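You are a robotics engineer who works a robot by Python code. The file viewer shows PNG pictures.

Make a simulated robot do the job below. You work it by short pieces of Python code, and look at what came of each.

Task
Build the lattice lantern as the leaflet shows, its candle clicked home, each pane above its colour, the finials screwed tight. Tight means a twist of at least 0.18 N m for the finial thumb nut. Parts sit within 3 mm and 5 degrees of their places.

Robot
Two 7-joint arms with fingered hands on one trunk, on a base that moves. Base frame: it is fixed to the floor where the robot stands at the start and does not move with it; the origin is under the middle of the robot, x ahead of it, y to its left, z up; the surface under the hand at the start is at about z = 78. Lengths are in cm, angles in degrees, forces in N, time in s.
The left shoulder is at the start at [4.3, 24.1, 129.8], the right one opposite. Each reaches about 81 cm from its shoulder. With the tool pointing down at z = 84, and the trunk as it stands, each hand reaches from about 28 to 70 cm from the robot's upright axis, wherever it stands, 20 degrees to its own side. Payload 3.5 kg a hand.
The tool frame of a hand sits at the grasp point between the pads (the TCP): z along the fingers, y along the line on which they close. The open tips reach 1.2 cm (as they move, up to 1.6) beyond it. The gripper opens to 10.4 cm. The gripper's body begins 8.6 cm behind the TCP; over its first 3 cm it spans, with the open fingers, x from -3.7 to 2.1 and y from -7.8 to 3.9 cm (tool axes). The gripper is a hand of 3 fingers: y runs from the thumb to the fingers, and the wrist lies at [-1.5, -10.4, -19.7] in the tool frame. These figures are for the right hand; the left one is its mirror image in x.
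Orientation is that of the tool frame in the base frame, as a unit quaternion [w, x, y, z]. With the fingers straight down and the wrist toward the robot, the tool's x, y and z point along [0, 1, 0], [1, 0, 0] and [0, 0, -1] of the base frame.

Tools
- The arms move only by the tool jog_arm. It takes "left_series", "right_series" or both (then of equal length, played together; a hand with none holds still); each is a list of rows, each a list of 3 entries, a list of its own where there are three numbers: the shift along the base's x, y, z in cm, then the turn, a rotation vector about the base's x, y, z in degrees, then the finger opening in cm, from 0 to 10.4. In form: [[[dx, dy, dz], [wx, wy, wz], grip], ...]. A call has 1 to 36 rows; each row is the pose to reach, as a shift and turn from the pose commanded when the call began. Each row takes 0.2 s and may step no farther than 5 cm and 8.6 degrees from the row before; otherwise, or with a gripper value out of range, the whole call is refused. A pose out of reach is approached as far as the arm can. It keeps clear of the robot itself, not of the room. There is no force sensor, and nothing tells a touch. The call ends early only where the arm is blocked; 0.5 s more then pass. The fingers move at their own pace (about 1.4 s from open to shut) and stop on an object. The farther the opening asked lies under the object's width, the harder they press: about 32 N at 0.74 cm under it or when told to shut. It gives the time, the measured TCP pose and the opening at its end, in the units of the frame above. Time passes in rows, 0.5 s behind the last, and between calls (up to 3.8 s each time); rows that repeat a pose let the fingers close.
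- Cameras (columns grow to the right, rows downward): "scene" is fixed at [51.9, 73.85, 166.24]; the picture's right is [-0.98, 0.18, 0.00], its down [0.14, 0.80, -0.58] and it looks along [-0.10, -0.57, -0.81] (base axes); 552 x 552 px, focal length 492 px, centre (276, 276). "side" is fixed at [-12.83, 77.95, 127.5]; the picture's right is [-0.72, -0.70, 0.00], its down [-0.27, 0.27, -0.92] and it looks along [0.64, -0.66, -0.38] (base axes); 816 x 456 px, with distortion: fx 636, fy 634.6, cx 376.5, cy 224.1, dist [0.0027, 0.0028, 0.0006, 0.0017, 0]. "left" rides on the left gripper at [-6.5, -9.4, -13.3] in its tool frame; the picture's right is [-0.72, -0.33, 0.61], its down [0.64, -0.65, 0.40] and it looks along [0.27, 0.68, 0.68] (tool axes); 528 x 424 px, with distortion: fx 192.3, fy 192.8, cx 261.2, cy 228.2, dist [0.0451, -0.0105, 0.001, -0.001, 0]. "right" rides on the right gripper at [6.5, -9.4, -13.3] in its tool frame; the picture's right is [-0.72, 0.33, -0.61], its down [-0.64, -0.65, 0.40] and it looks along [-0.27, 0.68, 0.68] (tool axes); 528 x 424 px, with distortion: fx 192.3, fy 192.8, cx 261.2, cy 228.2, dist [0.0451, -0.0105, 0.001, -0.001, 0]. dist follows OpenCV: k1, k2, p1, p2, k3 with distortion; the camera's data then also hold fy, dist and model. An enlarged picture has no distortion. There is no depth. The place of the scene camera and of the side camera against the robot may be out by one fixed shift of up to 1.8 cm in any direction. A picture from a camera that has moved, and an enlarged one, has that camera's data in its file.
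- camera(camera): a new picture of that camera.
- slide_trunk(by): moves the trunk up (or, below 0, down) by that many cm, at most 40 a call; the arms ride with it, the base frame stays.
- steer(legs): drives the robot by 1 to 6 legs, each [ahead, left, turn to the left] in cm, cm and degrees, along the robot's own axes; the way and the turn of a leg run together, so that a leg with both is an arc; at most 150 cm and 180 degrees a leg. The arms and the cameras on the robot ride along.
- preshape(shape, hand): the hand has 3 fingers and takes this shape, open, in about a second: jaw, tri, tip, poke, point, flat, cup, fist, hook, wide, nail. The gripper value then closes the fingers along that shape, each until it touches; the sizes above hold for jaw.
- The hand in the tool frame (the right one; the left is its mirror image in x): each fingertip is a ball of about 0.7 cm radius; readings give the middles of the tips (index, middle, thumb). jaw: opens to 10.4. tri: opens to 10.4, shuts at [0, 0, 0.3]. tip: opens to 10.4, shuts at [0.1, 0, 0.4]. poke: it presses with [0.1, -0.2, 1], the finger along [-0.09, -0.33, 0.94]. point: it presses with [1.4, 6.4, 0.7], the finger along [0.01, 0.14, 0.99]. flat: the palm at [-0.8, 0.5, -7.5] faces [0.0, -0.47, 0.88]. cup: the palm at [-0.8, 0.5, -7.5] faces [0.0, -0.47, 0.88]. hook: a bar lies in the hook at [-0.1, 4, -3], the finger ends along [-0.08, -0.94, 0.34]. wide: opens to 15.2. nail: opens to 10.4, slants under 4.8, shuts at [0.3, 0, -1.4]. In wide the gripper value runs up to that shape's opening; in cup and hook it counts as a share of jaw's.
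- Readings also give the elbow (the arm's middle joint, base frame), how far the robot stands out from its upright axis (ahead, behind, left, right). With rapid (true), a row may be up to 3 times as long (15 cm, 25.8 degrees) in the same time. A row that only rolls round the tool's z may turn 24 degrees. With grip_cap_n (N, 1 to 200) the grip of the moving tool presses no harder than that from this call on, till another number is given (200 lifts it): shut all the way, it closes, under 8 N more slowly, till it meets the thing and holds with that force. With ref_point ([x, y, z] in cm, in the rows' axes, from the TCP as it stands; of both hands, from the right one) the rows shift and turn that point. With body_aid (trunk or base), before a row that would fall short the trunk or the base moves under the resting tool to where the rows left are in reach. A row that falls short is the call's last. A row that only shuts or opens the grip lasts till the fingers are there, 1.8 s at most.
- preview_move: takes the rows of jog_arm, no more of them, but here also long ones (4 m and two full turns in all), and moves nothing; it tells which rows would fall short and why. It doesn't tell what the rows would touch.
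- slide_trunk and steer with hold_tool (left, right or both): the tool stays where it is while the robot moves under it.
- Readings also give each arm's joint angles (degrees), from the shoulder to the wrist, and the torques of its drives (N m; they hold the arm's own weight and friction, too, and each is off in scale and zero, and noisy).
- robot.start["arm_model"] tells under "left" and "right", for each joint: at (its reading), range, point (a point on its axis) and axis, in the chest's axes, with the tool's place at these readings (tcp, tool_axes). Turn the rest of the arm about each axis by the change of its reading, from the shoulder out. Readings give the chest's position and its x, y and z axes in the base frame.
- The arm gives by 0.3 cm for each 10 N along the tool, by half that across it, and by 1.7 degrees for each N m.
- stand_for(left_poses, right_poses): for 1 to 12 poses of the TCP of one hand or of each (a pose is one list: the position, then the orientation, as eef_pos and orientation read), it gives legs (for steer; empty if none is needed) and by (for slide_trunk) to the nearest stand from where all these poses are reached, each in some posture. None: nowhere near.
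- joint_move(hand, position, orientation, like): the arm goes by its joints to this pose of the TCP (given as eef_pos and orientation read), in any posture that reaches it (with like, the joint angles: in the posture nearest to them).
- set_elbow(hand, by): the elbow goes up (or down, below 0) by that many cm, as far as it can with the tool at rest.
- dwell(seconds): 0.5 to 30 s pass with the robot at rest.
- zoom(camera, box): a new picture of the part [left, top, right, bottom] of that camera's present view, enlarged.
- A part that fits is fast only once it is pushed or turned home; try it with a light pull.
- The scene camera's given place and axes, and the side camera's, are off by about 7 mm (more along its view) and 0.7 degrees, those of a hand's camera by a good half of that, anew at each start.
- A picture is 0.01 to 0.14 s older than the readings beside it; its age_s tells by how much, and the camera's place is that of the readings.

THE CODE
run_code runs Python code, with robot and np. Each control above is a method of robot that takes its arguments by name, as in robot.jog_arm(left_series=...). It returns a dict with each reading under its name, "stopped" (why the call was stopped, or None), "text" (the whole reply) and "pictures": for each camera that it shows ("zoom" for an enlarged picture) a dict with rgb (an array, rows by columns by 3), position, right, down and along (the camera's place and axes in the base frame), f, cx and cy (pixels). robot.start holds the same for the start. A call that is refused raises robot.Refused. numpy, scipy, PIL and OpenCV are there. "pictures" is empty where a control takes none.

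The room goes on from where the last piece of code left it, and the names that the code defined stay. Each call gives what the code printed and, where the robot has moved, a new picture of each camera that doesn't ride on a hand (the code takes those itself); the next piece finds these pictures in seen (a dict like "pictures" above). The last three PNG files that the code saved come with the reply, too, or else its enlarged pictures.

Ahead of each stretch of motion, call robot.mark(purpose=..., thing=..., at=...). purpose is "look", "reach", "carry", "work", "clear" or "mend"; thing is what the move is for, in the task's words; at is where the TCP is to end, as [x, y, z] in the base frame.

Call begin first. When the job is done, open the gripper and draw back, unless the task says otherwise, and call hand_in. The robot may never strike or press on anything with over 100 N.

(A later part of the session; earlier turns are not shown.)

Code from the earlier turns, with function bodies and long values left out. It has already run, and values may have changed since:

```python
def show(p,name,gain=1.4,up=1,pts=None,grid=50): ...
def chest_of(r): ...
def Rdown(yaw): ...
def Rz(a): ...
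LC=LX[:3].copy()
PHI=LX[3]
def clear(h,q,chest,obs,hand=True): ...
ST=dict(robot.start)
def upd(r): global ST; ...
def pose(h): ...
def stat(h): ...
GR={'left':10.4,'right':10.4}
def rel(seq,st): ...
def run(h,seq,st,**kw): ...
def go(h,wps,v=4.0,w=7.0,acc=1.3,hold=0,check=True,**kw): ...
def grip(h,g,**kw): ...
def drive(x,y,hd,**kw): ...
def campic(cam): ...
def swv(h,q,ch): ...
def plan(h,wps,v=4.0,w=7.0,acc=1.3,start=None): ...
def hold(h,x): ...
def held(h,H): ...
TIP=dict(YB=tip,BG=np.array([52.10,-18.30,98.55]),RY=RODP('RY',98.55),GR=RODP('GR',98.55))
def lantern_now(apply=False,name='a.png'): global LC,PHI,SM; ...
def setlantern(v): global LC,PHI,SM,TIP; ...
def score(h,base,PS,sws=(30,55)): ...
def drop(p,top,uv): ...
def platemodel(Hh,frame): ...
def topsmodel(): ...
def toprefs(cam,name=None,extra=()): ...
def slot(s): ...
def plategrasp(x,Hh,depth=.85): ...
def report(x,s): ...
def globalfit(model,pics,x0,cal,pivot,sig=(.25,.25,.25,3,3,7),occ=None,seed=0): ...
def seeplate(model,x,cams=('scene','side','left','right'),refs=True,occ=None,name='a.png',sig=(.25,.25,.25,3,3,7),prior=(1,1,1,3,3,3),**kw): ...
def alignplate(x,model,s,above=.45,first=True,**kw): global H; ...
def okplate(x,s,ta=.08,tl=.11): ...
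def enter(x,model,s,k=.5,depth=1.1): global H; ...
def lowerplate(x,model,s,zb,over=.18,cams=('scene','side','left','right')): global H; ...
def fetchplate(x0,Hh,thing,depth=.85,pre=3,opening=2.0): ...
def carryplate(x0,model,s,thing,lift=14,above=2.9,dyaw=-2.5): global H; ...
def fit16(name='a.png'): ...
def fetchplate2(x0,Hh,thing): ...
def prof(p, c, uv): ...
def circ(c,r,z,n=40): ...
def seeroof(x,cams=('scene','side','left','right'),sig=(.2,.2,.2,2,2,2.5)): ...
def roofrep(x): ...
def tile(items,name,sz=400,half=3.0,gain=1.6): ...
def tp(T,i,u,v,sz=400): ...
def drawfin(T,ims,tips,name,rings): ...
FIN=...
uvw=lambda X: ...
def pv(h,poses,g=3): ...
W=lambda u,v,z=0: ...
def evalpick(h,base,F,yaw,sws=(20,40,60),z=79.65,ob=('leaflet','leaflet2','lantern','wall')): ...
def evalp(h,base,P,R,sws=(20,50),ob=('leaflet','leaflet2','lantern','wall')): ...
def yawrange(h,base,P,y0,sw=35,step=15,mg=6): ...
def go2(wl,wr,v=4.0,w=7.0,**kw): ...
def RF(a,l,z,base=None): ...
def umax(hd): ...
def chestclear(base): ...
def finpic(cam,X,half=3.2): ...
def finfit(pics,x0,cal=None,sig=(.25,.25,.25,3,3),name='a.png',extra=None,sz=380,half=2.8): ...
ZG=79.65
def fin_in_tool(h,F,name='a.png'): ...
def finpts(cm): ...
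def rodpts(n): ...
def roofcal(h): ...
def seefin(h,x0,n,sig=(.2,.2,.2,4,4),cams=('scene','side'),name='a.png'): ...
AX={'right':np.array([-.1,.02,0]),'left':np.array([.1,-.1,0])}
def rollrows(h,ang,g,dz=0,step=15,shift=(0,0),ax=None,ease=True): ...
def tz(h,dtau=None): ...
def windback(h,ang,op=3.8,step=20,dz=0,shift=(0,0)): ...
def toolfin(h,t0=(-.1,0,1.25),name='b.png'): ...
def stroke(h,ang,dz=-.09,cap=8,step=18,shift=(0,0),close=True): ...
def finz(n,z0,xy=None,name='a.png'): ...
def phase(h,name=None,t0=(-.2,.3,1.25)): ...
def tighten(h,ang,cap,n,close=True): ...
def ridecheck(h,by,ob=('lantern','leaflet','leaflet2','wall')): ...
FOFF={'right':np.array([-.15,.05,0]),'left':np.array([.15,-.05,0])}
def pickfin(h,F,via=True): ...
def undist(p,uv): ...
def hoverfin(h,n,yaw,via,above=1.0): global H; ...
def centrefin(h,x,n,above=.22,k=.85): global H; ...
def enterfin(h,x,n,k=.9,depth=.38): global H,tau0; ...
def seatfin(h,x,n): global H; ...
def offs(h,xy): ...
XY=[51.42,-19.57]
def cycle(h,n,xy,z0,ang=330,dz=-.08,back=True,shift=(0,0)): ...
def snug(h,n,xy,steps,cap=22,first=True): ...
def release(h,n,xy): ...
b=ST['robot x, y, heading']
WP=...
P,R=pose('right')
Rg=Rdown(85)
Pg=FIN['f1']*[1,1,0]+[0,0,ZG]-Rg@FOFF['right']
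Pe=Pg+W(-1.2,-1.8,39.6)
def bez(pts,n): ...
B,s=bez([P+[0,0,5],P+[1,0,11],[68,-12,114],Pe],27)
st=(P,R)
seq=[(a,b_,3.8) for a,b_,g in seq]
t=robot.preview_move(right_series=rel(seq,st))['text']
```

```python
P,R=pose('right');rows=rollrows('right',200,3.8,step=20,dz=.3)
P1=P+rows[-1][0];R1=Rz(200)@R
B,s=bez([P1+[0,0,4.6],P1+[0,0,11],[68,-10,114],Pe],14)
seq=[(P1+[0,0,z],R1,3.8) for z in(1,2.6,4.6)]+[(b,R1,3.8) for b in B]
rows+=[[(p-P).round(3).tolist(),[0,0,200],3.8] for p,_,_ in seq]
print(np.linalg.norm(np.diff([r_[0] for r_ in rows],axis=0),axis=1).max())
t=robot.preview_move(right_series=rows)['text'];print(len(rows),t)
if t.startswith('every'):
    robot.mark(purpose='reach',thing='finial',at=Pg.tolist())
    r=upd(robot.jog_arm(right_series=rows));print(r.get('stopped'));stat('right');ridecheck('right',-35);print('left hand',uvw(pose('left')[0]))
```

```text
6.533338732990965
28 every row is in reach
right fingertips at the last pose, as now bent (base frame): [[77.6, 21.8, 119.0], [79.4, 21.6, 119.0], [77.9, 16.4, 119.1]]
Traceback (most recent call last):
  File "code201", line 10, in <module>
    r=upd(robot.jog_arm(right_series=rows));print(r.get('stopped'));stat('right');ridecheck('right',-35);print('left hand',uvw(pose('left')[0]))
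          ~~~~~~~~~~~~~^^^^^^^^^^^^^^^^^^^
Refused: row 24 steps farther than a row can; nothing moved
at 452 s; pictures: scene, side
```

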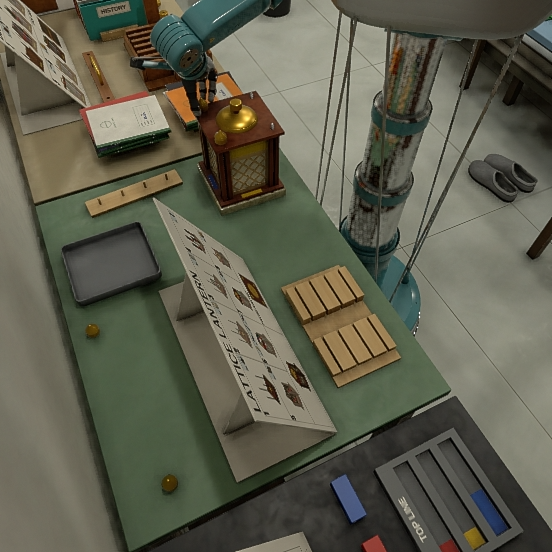

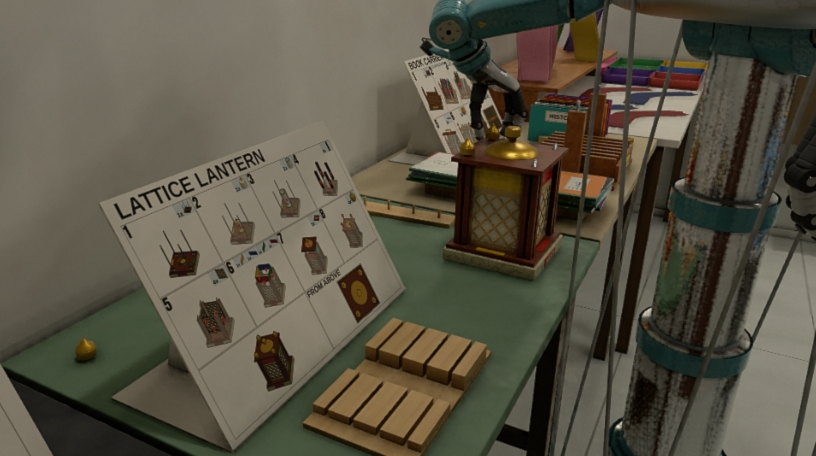

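```python
def bez(pts,v=3.8):
    pts=np.array(pts,float);D=[]
    for t in np.linspace(0,1,200):
        q=pts.copy()
        while len(q)>1: q=q[:-1]*(1-t)+q[1:]*t
        D.append(q[0])
    D=np.array(D);L=np.r_[0,np.cumsum(np.linalg.norm(np.diff(D,axis=0),axis=1))];n=int(np.ceil(L[-1]/v+1.4));w=np.ones(n);w[0]=.7;w[-1]=.25;w[-2]=.65;s=np.cumsum(w)/w.sum()
    return np.array([[np.interp(t*L[-1],L,D[:,k]) for k in range(3)] for t in s]),s
rows=rollrows('right',200,3.8,step=20,dz=.3)
B,s=bez([P1+[0,0,4.6],P1+[0,0,11],[68,-10,114],Pe])
rows+=[[(p-P).round(3).tolist(),[0,0,200],3.8] for p in [P1+[0,0,z] for z in(1,2.6,4.6)]+list(B)]
print(np.linalg.norm(np.diff([r_[0] for r_ in rows],axis=0),axis=1).max())
t=robot.preview_move(right_series=rows)['text'];print(len(rows),t)
if t.startswith('every'):
    robot.mark(purpose='reach',thing='finial',at=Pg.tolist())
    r=upd(robot.jog_arm(right_series=rows));print(r.get('stopped'));stat('right');ridecheck('right',-35);print('left hand',uvw(pose('left')[0]))
```

```text
3.5471193946637904
30 every row is in reach
right fingertips at the last pose, as now bent (base frame): [[77.6, 21.8, 119.0], [79.4, 21.6, 119.0], [77.9, 16.4, 119.1]]
None
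right t 458.0 P [ 78.08  19.04 119.45] yaw 84.96 ztilt [-0.22  0.12] w 3.73 elbow [57.4, -9.19, 141.92] 
   q [40.9, 43.2, -9.2, 43.2, 64.9, -62.4, -48.3] tau [15.45, 5.6, 2.34, 3.62, 0.24, 0.53, 0.07] 
   tips [[0.56, 2.62, 0.49], [-1.07, 2.67, 0.42], [0.01, -2.68, 0.32]] chest [9.32, -10.28, 157.05] base [9.18, -10.86, 68.2]
swivel -40 dz 27.1
 0 {'lantern': 37.4, 'leaflet': 24.5, 'leaflet2': 58.1, 'wall': 4.2} e0.0 elbow 41 23.0
 -7 {'lantern': 30.6, 'leaflet': 19.5, 'leaflet2': 55.6, 'wall': 4.2} e0.0 elbow 41 17.3
 -14 {'lantern': 23.7, 'leaflet': 15.4, 'leaflet2': 53.7, 'wall': 4.2} e0.0 elbow 42 12.3
 -21 {'lantern': 16.6, 'leaflet': 10.0, 'leaflet2': 52.7, 'wall': 4.2} e0.0 elbow 48 7.7
 -28 {'lantern': 9.8, 'leaflet': 7.0, 'leaflet2': 52.6, 'wall': 4.2} e0.0 elbow 53 6.2
 -35 {'lantern': 4.2, 'leaflet': 8.8, 'leaflet2': 53.4, 'wall': 4.2} e0.0 elbow 57 6.2
left hand [ -1.6  25.8 111. ]
at 458 s; pictures: scene, side
```

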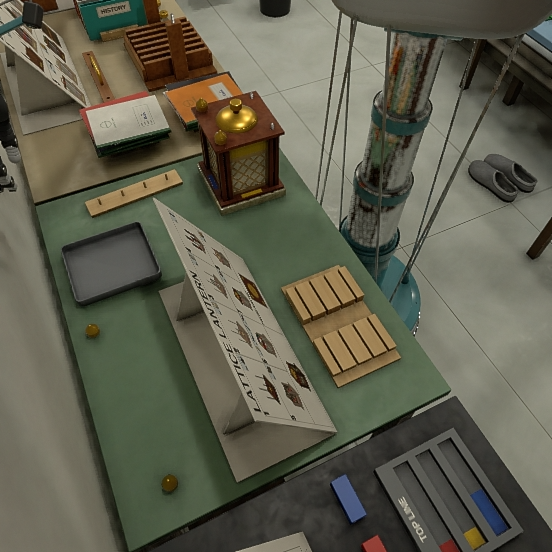

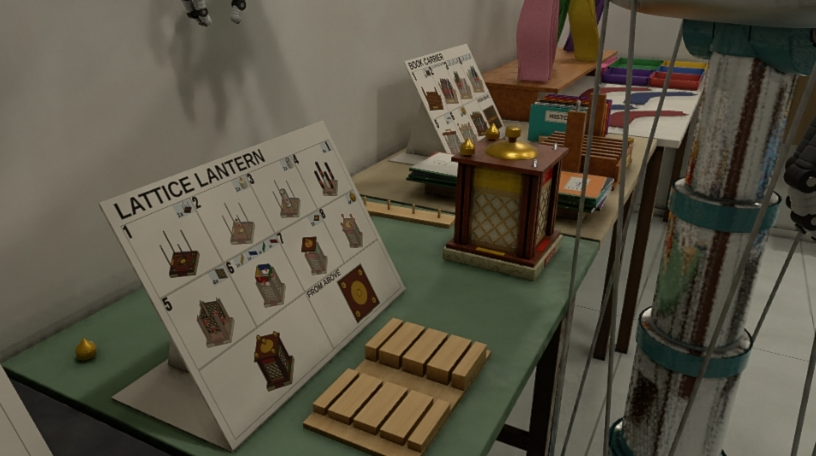

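```python
r=upd(robot.set_elbow(hand='right',by=7));print(r.get('stopped'),swv('right',np.array(ST['right_joint angles']),chest_of(ST)))
r=upd(robot.slide_trunk(by=-35));print(r.get('stopped'));stat('right')
print('swivel',swv('right',np.array(ST['right_joint angles']),chest_of(ST)),clear('right',ST['right_joint angles'],chest_of(ST),['lantern','leaflet','wall']))
x,t=fin_in_tool('right',FIN['f1']);show(campic('right'),'b.png',up=1.5)
```

```text
None -95.03397171490101
None
right t 465.1 P [78.1  19.09 84.54] yaw 84.96 ztilt [-0.11  0.12] w 3.73 elbow [61.03, -12.68, 108.91] 
   q [38.3, 59.1, -29.3, 60.1, 86.4, -51.2, -37.9] tau [13.5, 6.44, 3.19, 1.61, 0.27, 0.56, -0.01] 
   tips [[0.56, 2.62, 0.49], [-1.07, 2.67, 0.42], [0.01, -2.68, 0.32]] chest [10.82, -6.47, 122.19] base [9.18, -10.86, 68.2]
swivel -71.46682196745185 {'lantern': 8.3, 'leaflet': 8.8, 'wall': 4.1}
finial [78.93 21.43 78.22 -0.01 -0.01] score 0.089
band centre in tool [-0.63  2.39  5.28]
at 465 s; pictures: scene, side, a.png, b.png
```

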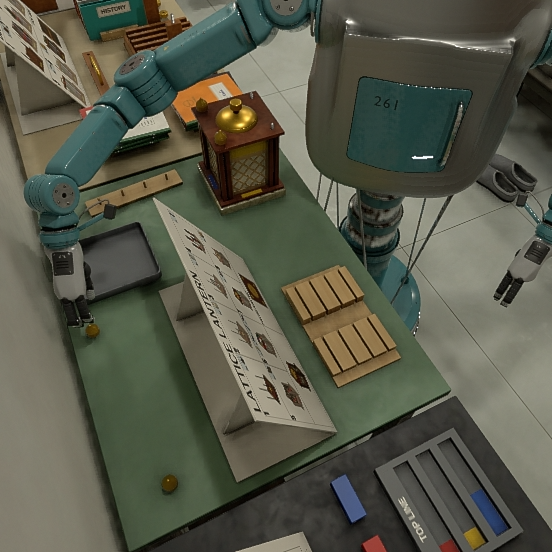

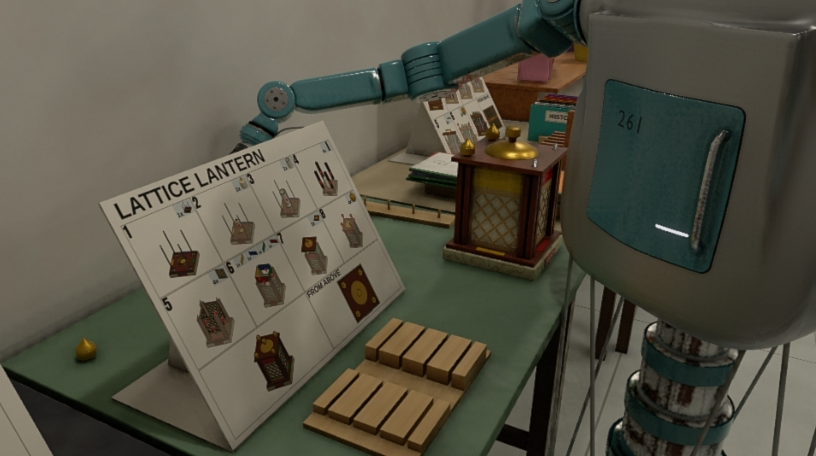

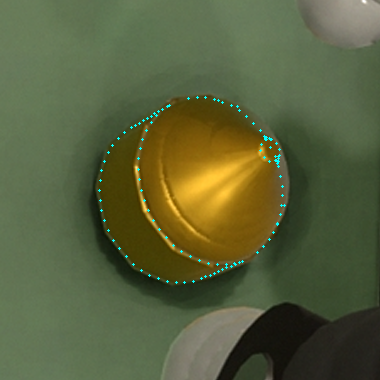

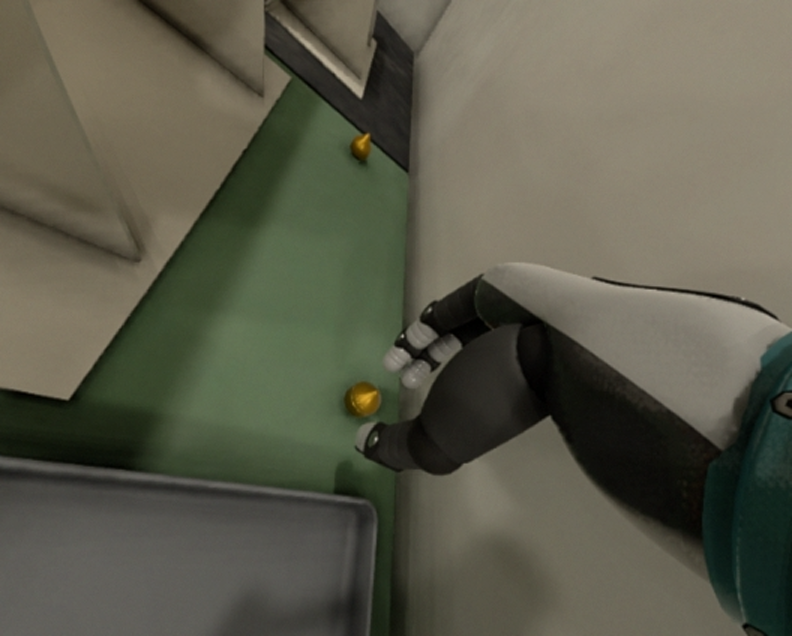

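```python
F=x[:3]*.75+FIN['f1']*.25;ok=pickfin('right',F);print(clear('right',ST['right_joint angles'],chest_of(ST),['lantern','leaflet','wall']))
# stands for the right hand over the green-red rod, on the way to the last finial
for u,v,hd,dz in((0,-8,40,20),(0,-8,40,26),(0,-4,55,26),(-3,-8,55,24),(-4,-10,68,26),(0,0,30,22),(0,4,15,20),(2,8,0,18)):
    b=W(u,v);print(u,v,hd,dz,{n:yawrange('right',(b[0],b[1],hd,dz),TIP[n]+[0,0,.3],hd+45,sw=60) for n in('GR','RY')})
```

```text
rows 7 err [-0.16  0.2  -0.12] [0.01 0.11 0.  ]
finial [78.93 21.47 78.21  0.   -0.01] score 0.068
band centre in tool [-0.31 -0.05  0.27]
right t 468.0 P [78.65 21.5  79.52] yaw 84.96 ztilt [-0.11  0.12] w 1.66 elbow [59.44, -7.2, 107.19] 
   q [45.6, 48.1, -30.0, 40.9, 85.4, -49.9, -50.6] tau [15.34, 5.67, 2.81, 1.89, 0.32, 0.4, -0.04] 
   tips [[0.61, 1.28, 0.4], [-1.16, 1.53, 0.36], [-0.03, -1.93, 0.23]] chest [10.81, -6.47, 122.19] base [9.18, -10.86, 68.2]
{'lantern': 5.9, 'leaflet': 8.5, 'wall': 3.0}
0 -8 40 20 {'GR': [250, -50], 'RY': [280, -20]}
0 -8 40 26 {'GR': [250, -80], 'RY': [265, -50]}
0 -4 55 26 {'GR': [265, 25], 'RY': [310, 40]}
-3 -8 55 24 {'GR': [235, -95], 'RY': [265, -50]}
-4 -10 68 26 {'GR': [278, 38], 'RY': [308, 53]}
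0 0 30 22 {'GR': [225, -90], 'RY': [255, -60]}
0 4 15 20 {'GR': [195, -90], 'RY': [225, -75]}
2 8 0 18 {'GR': [165, -120], 'RY': [210, -90]}
at 468 s; pictures: scene, side, b.png, c.png
```

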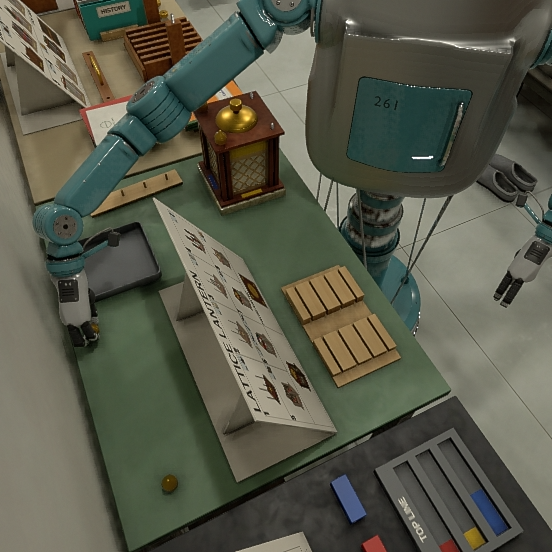

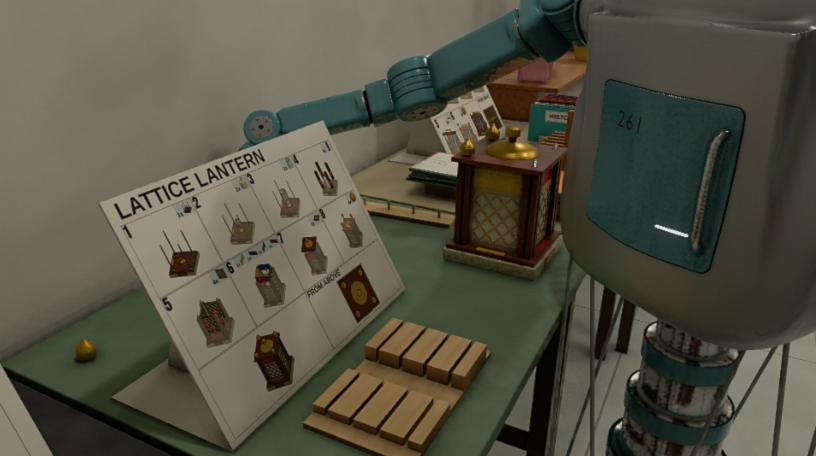

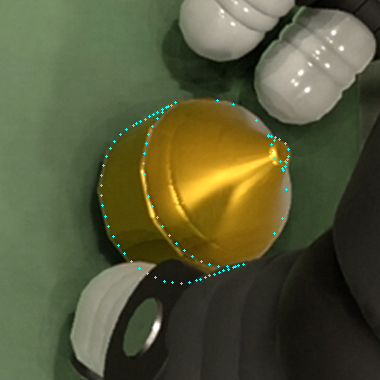

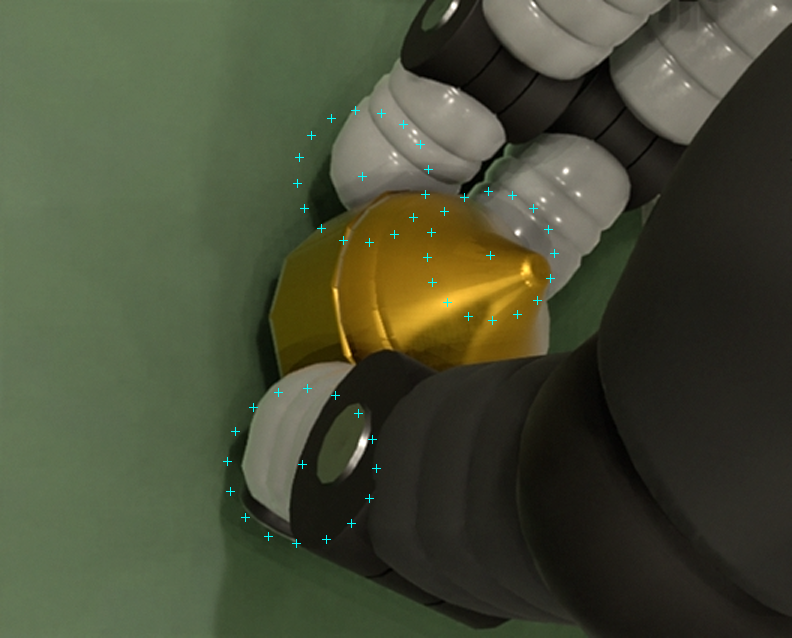

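```python
P,R=pose('right')
robot.mark(purpose='carry',thing='finial',at=(TIP['GR']+[0,0,.6]).tolist())
go('right',[dict(P=P+[0,0,2.2],v=.9,r=.7),dict(P=P+W(-2.2,-2.0,5))],v=2)
r=upd(robot.slide_trunk(by=33));print(r.get('stopped'));stat('right')
b=W(-1,-7);r=drive(b[0],b[1],45);print(r.get('stopped'));stat('right');print(uvw(pose('left')[0]))
t=toolfin('right')
Pn=TIP['GR']+[0,0,.3];P,R=pose('right')
pre=[(P*.5+Pn*.5+[0,0,4],Rdown(120)),(Pn+[4,0,6],Rdown(170)),(Pn+[0,0,3],Rdown(200)),(Pn,Rdown(200))]
print(pv('right',pre+[(Pn,Rdown(y)) for y in range(180,-121,-15)],0))
print(pv('right',pre+[(Pn,Rdown(y)) for y in range(210,301,10)],0))
```

```text
rows 6 err [0.04 0.06 0.15] [0. 0. 0.]
None
right t 474.2 P [ 77.15  18.79 117.39] yaw 84.96 ztilt [-0.22  0.12] w 1.49 elbow [57.8, -10.85, 139.93] 
   q [37.7, 46.4, -14.1, 49.4, 69.4, -60.5, -43.3] tau [16.49, 6.36, 2.69, 3.46, 0.31, 0.39, 0.01] 
   tips [[0.57, 1.12, 0.41], [-1.15, 1.38, 0.36], [-0.03, -1.93, 0.23]] chest [9.22, -10.36, 154.76] base [9.18, -10.86, 68.2]
base [1.06, -6.46, 44.4]
None
right t 476.2 P [ 75.03  -7.4  117.51] yaw 60.93 ztilt [-0.11  0.03] w 1.5 elbow [45.15, -26.87, 139.72] 
   q [37.7, 46.4, -14.1, 49.5, 69.4, -60.6, -43.2] tau [15.98, 5.93, 2.74, 3.3, 0.27, 0.58, 0.04] 
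   tips [[0.69, 1.19, 0.33], [-1.15, 1.38, 0.36], [-0.03, -1.93, 0.23]] chest [1.01, -6.43, 154.64] base [1.06, -6.46, 44.4]
[  7.7  31.5 108.9]
foot in tool by hand camera [-0.49 -0.06  1.25]
every row is in reach
right fingertips at the last pose, as now bent (base frame): [[40.0, -23.8, 98.5], [38.4, -23.0, 98.5], [41.0, -20.7, 98.6]]
every row is in reach
right fingertips at the last pose, as now bent (base frame): [[41.2, -23.1, 98.5], [39.8, -24.1, 98.5], [39.1, -20.7, 98.6]]
at 476 s; pictures: scene, side, b.png
```

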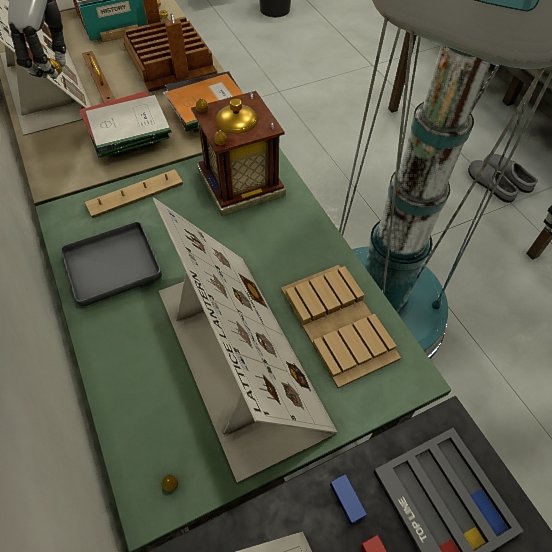

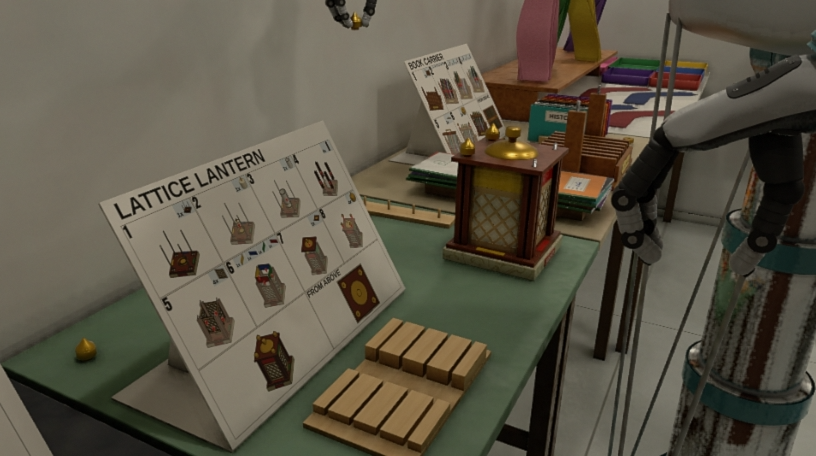

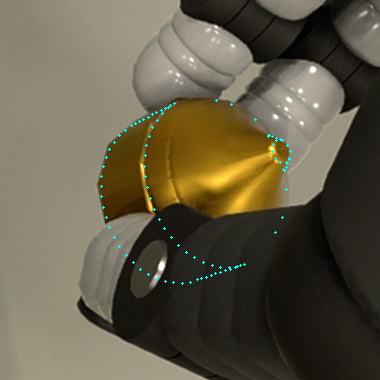

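```python
P,R=pose('right');H=hold('right',np.array([*(P+R@[-.42,-.18,1.22]),0,0,0]))
x=hoverfin('right','GR',205,[dict(P=[56,-19,110],R=Rdown(130),r=9),dict(P=TIP['GR']+[1,-1,7.5],R=Rdown(192),r=2.5)])
```

```text
rows 26 err [ 0.02  0.03 -0.03] [-0.19  0.12  0.07]
right t 481.6 P [ 40.15 -22.82 100.74] yaw -154.93 ztilt [-0.12 -0.19] w 1.55 elbow [36.29, -37.4, 135.0] 
   q [-2.0, 51.6, -30.9, 87.7, 69.3, -93.4, -146.5] tau [5.98, 5.75, 2.15, 1.58, 0.17, -0.59, 0.03] 
   tips [[0.59, 1.17, 0.47], [-1.15, 1.38, 0.36], [-0.03, -1.93, 0.23]] chest [1.04, -6.48, 154.64] base [1.04, -6.45, 44.3]
finial [ 40.1  -22.57  99.41  -1.38   0.51] score 0.058
foot - rod tip [ 0.   -0.21  0.86] tilt [-1.4  0.5] foot in tool [-0.25 -0.07  1.33] axis in tool [-0.9 -0.9]
at 482 s; pictures: scene, side, c.png, a.png
```

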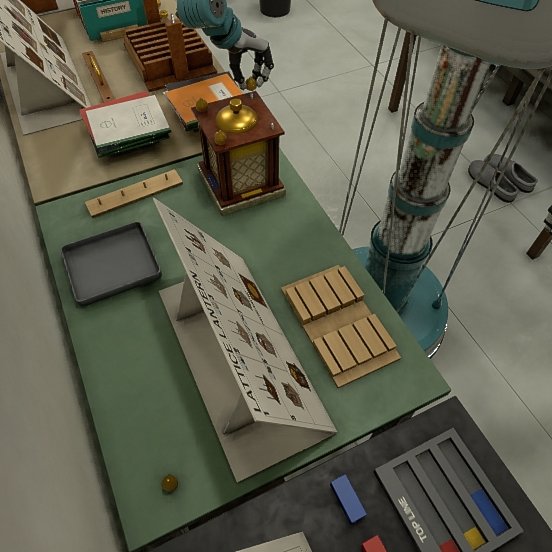

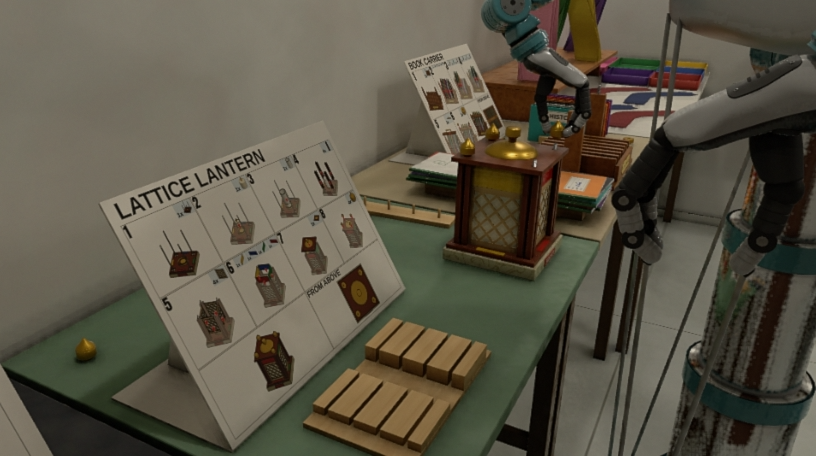

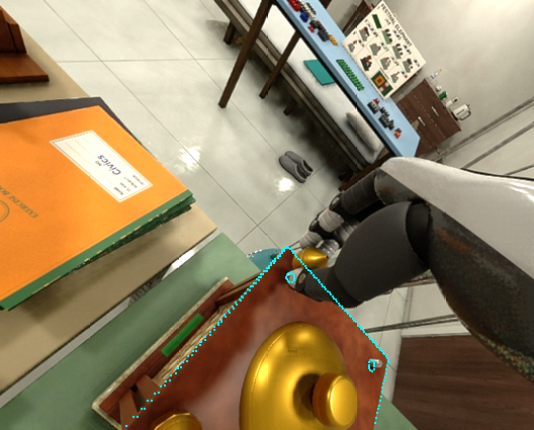

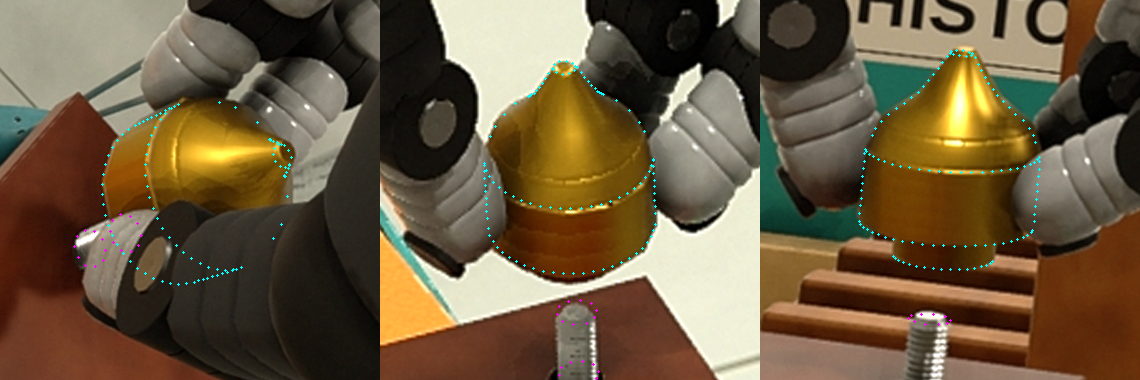

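```python
x=centrefin('right',x,'GR',above=.2,k=.8)
if np.linalg.norm((x[:3]-TIP['GR']-[.02,-.04,0])[:2])<.17:
    x=enterfin('right',x,'GR',k=.8)
    if x[2]<98.3 and np.abs(x[3:5]).max()<7: x=seatfin('right',x,'GR')
```

```text
rows 4 err [ 0.03 -0.03  0.03] [-0.1   0.06 -0.16]
finial [ 40.09 -22.48  98.8   -1.06   0.38] score 0.059
foot - rod tip [-0.01 -0.12  0.25] tilt [-1.1  0.4] foot in tool [-0.25 -0.01  1.31] axis in tool [-0.6 -0.5]
rows 4 err [-0.15 -0.21 -0.02] [ 0.1  -0.06  0.  ]
F [ 0.33  0.86 -2.17]
finial [ 40.05 -22.45  98.2   -0.26   0.52] score 0.060
foot - rod tip [-0.04 -0.09 -0.35] tilt [-0.3  0.5] foot in tool [-0.37 -0.17  1.26] axis in tool [ 0.1 -0.4]
slip [0.09 0.17 0.05 0.7  0.2  0.  ]
[ 0.04  0.04 -0.  ]
rows 4 err [0.03 0.26 0.11] [0. 0. 0.]
F [ 0.22 -0.53 -0.1 ]
finial [ 40.11 -22.42  97.83  -1.27   0.01] score 0.057
foot - rod tip [ 0.02 -0.06 -0.72] tilt [-1.3  0. ] foot in tool [-0.13 -0.04  1.3 ] axis in tool [-1.  -0.3]
[[0.59, 1.17, 0.47], [-1.15, 1.38, 0.36], [-0.03, -1.93, 0.23]]
at 484 s; pictures: scene, side, c.png, a.png
```

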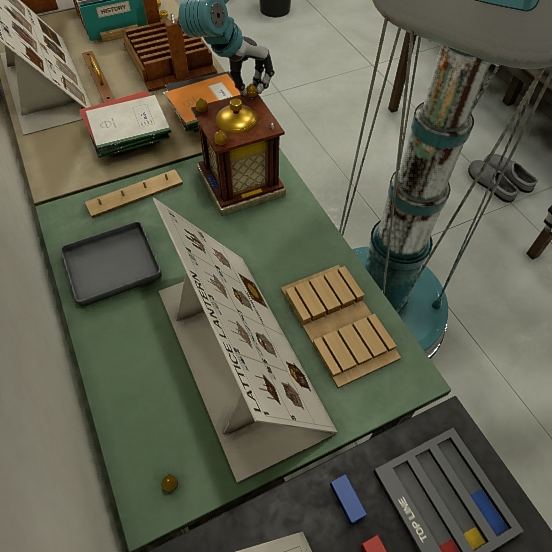

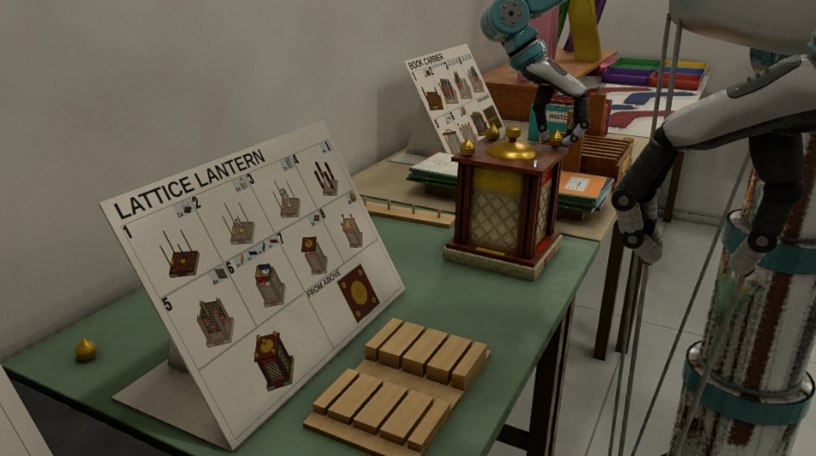

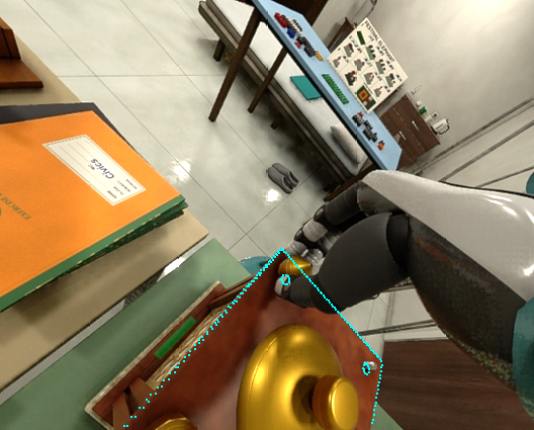

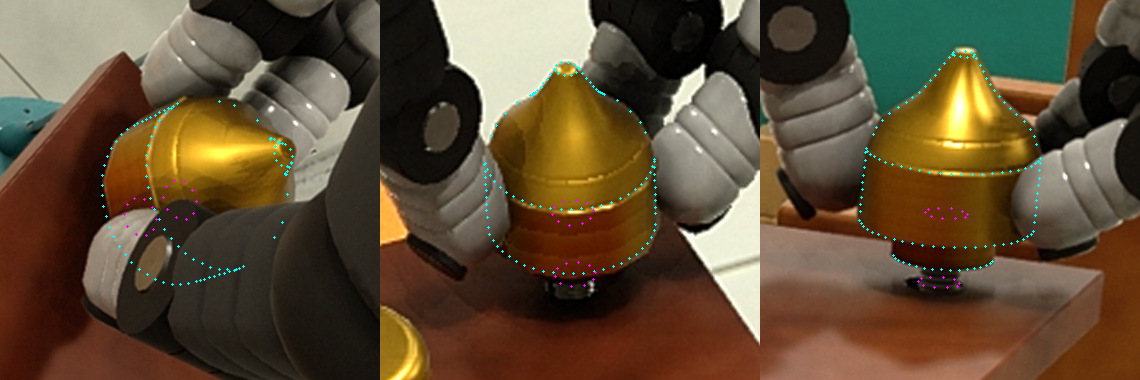

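```python
AX['right']=np.array([-.33,-.15,0]);XY=[40.1,-22.42]
robot.mark(purpose='work',thing='finial',at=(TIP['GR']+[0,0,.3]).tolist())
r=stroke('right',-280,dz=-.18,cap=6,close=False,step=16);stat('right');phase('right');x=finz('GR',97.76,xy=XY);v=lantern_now(name=None);print(ST["right joints allow a turn about the tool's z of"])
print(clear('right',ST['right_joint angles'],chest_of(ST),['lantern']))
```

```text
stroke None 4.9 s
right t 489.3 P [ 40.52 -22.21  98.97] yaw -74.83 ztilt [-0.13  0.1 ] w 1.56 elbow [13.92, -28.09, 125.56] 
   q [-20.3, -0.2, 9.6, 101.9, 148.7, 94.8, -69.2] tau [-1.72, 0.3, 0.87, 2.24, -0.18, 1.13, -0.18] 
   tips [[0.59, 1.17, 0.47], [-1.15, 1.38, 0.36], [-0.03, -1.93, 0.23]] chest [0.99, -6.35, 154.83] base [1.04, -6.45, 44.3]
facet phase: in hand 27.9, in room 13.1 (contrast 0.10), foot in tool [-0.45  0.04  1.24]
finial [ 40.13 -22.4   97.72   0.03   0.01] score 0.042
lantern [ 44.38 -15.28  13.88] moved [-0.    0.01 -0.01] ['Y', 'B'] 0.02
[20.0, -360.0]
{'lantern': 4.2}
at 489 s; pictures: scene, side, a.png
```

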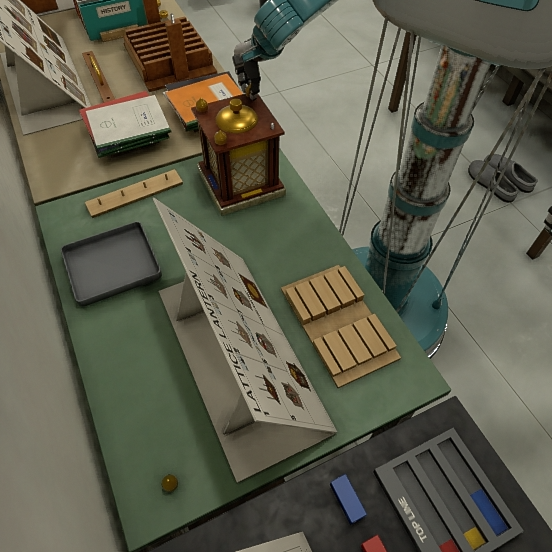

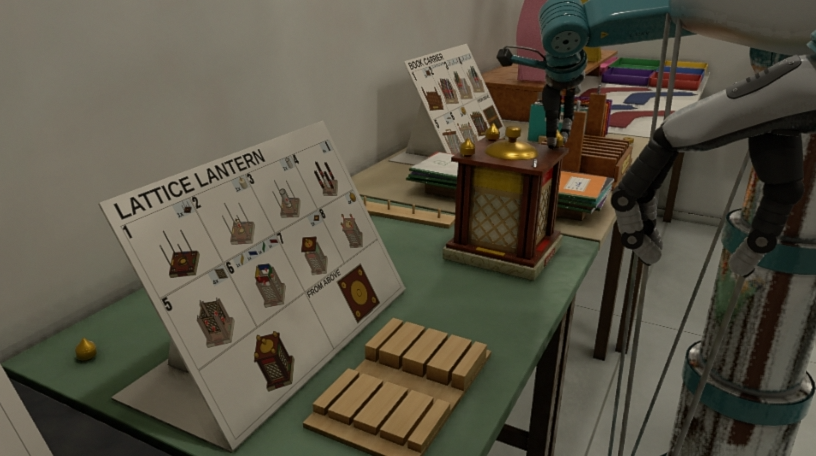

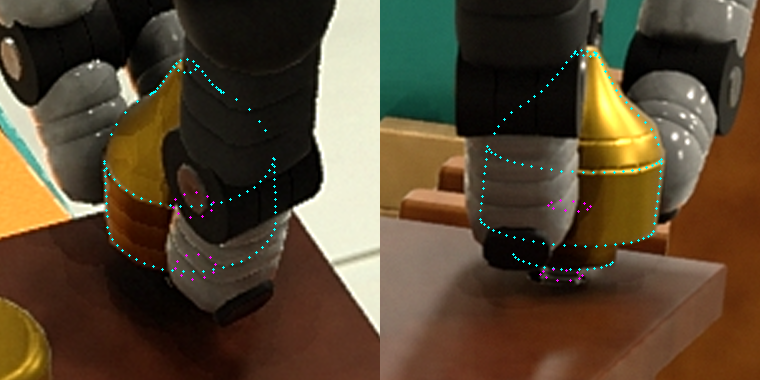

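```python
x=seefin('right',np.array([*XY,97.74,0,0,0]),'GR',sig=(.1,.1,.1,3,3))
```

```text
finial [ 40.02 -22.17  97.82  -0.    -2.43] score 0.033
foot - rod tip [-0.07  0.19 -0.73] tilt [-0.  -2.4] foot in tool [-0.47 -0.17  1.15] axis in tool [-2.4 -0.8]
at 489 s; pictures: c.png, a.png
```

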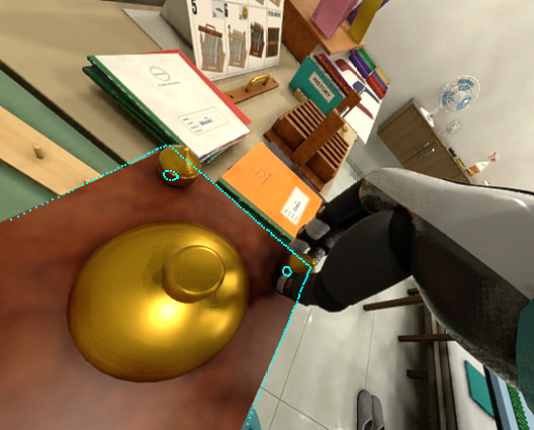

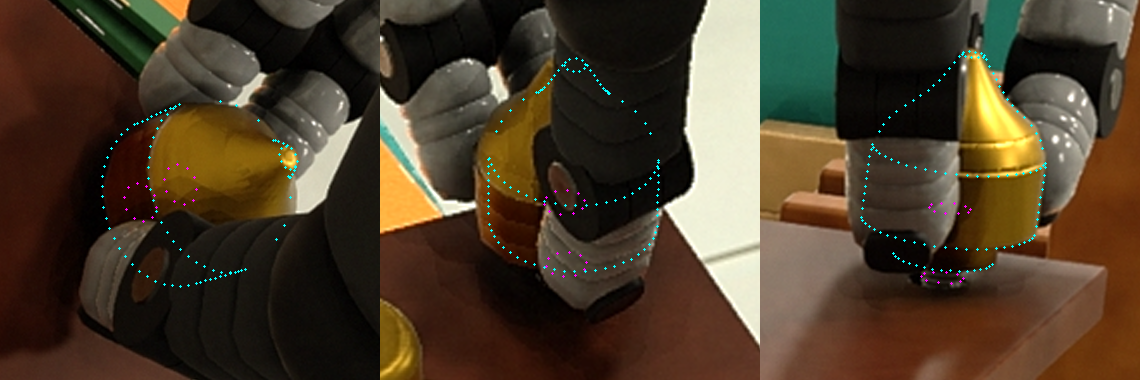

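```python
P,R=pose('right');old=AX['right'].copy();AX['right']=np.array([-.07,-.08,0]);sh=(R@(old-AX['right']))[:2]
windback('right',330,shift=sh);stat('right');x=seefin('right',np.array([*XY,97.76,0,0,0]),'GR',sig=(.1,.1,.1,2,2));e=offs('right',x[:2])
```

```text
back None 5.3 s
right t 494.6 P [ 40.29 -22.23  98.82] yaw -104.82 ztilt [ 0.11 -0.01] w 3.55 elbow [40.33, -33.33, 135.96] 
   q [19.0, 54.0, -70.7, 94.2, 53.3, -90.6, -165.6] tau [7.52, 4.65, 1.91, 1.58, 0.08, -0.85, 0.02] 
   tips [[0.61, 2.62, 0.4], [-1.13, 2.58, 0.38], [0.03, -2.68, 0.32]] chest [1.05, -6.56, 154.79] base [1.04, -6.45, 44.3]
finial [ 40.18 -22.44  97.73  -0.08  -2.04] score 0.057
foot - rod tip [ 0.09 -0.08 -0.82] tilt [-0.1 -2. ] foot in tool [-0.05  0.23  1.09] axis in tool [-1.9  0.4]
facet phase: in hand 26.9, in room 12.0 (contrast 0.16), foot in tool [-0.32  0.19  1.25]
axis off: readings [-0.06 -0.31] camera [-0.2 -0.1]
at 495 s; pictures: scene, side, c.png, a.png
```

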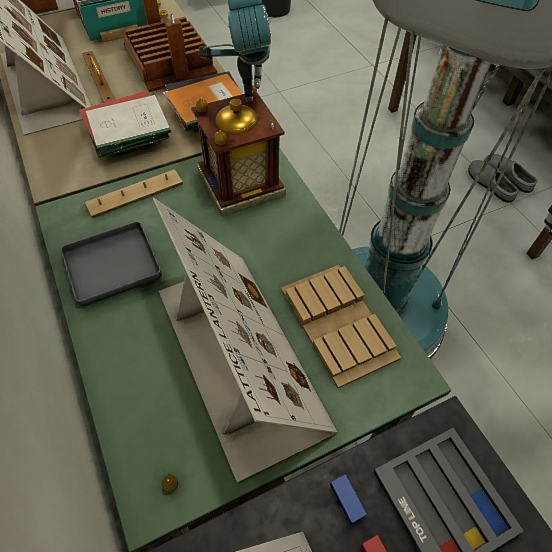

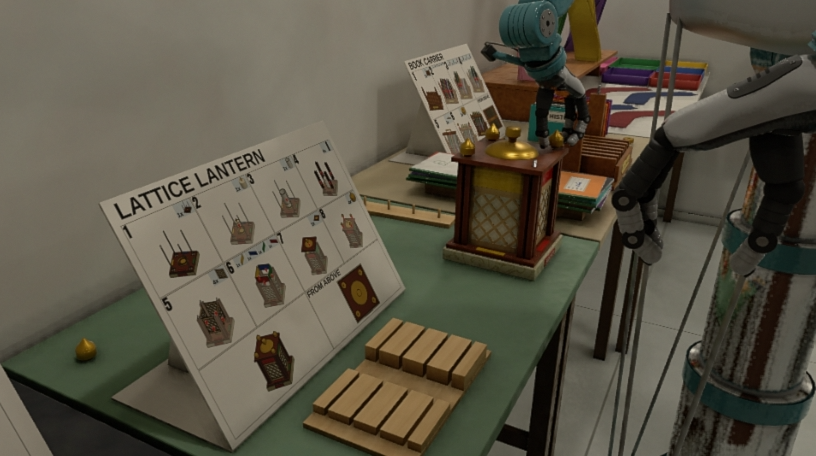

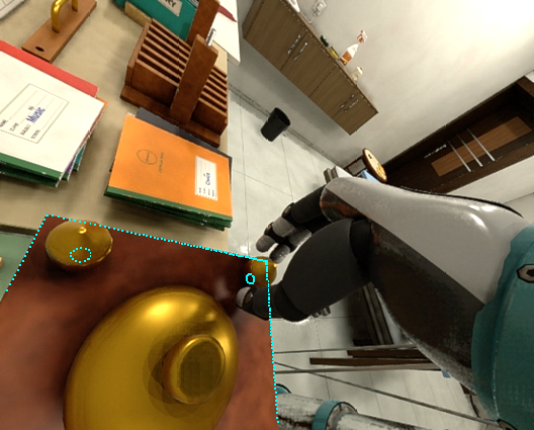

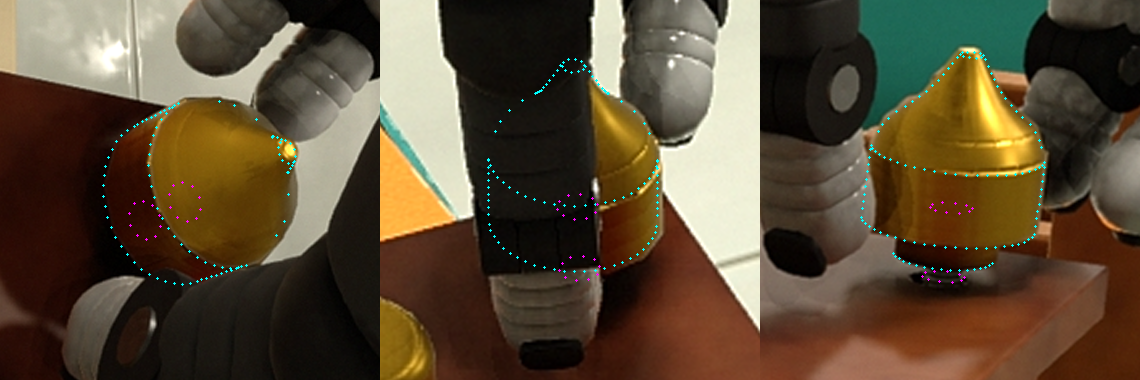

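```python
def stroke(h,ang,dz=-.09,cap=8,step=18,shift=(0,0),close=True,pre=None):
    o=np.array([*(pre if pre is not None else (0,0)),0.]);rows=[]
    if pre is not None: rows.append([o.round(3).tolist(),[0,0,0],GR[h]])
    if close: rows.append([o.round(3).tolist(),[0,0,0],0])
    rows+=[[(np.array(d)+o).round(3).tolist(),w,g] for d,w,g in rollrows(h,ang,0,step=step,dz=dz,shift=shift)]
    t=robot.preview_move(**{h+'_series':rows})['text']
    if not t.startswith('every'): print(t);raise RuntimeError('reach')
    t0=ST['time'];r=upd(robot.jog_arm(**{h+'_series':rows},grip_cap_n=cap));GR[h]=0;print('stroke',r.get('stopped'),'%.1f s'%(ST['time']-t0));return r
def cycle(h,n,xy,z0,ang=330,dz=-.08,back=True,pre=None):
    r=stroke(h,-ang,dz=dz,pre=pre);stat(h);phase(h);v=lantern_now(name=None)
    if r.get('stopped') or np.abs(v-[*LC[:2],PHI]).max()>.15: print(r['text'][:300]);raise RuntimeError('check')
    r=windback(h,ang if back is True else back);stat(h);x=finz(n,z0-ang/3600,xy=xy);e=offs(h,xy)
    if r.get('stopped'): raise RuntimeError('check')
    return x,e
XY=[40.08,-22.42]
x,e=cycle('right','GR',XY,97.75,dz=-.03,pre=(-.13,-.16))
```

```text
stroke None 5.5 s
right t 500.1 P [ 40.23 -22.54  98.75] yaw -75.18 ztilt [0.1  0.13] w 1.12 elbow [15.35, -30.34, 126.01] 
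   q [-21.4, 5.2, 4.7, 101.8, 153.5, 97.3, -63.4] tau [-0.99, 0.41, 0.5, 2.65, -0.17, 1.44, -0.14] 
   tips [[0.61, 1.08, 0.5], [-1.14, 1.11, 0.36], [0.05, -2.05, 0.45]] chest [1.09, -6.51, 154.89] base [1.04, -6.45, 44.3]
facet phase: in hand 8.2, in room 23.0 (contrast 0.19), foot in tool [-0.23 -0.11  1.24]
lantern [ 44.37 -15.28  13.87] moved [-0.    0.01 -0.01] ['Y', 'B'] 0.02
back None 5.2 s
right t 505.3 P [ 40.14 -22.31  98.83] yaw -104.71 ztilt [-0.08  0.24] w 3.66 elbow [40.55, -33.53, 136.48] 
   q [18.6, 54.2, -70.4, 94.4, 53.3, -90.5, -166.0] tau [8.08, 5.23, 2.17, 1.62, 0.0, -0.8, -0.03] 
   tips [[0.62, 2.65, 0.45], [-1.07, 2.53, 0.45], [0.08, -2.72, 0.31]] chest [1.04, -6.5, 154.86] base [1.04, -6.45, 44.3]
finial [ 40.09 -22.4   97.64   0.     0.04] score 0.054
facet phase: in hand 10.2, in room 25.5 (contrast 0.17), foot in tool [-0.25  0.    1.25]
axis off: readings [-0.01 -0.21] camera [-0.09  0.06]
at 505 s; pictures: scene, side, a.png
```

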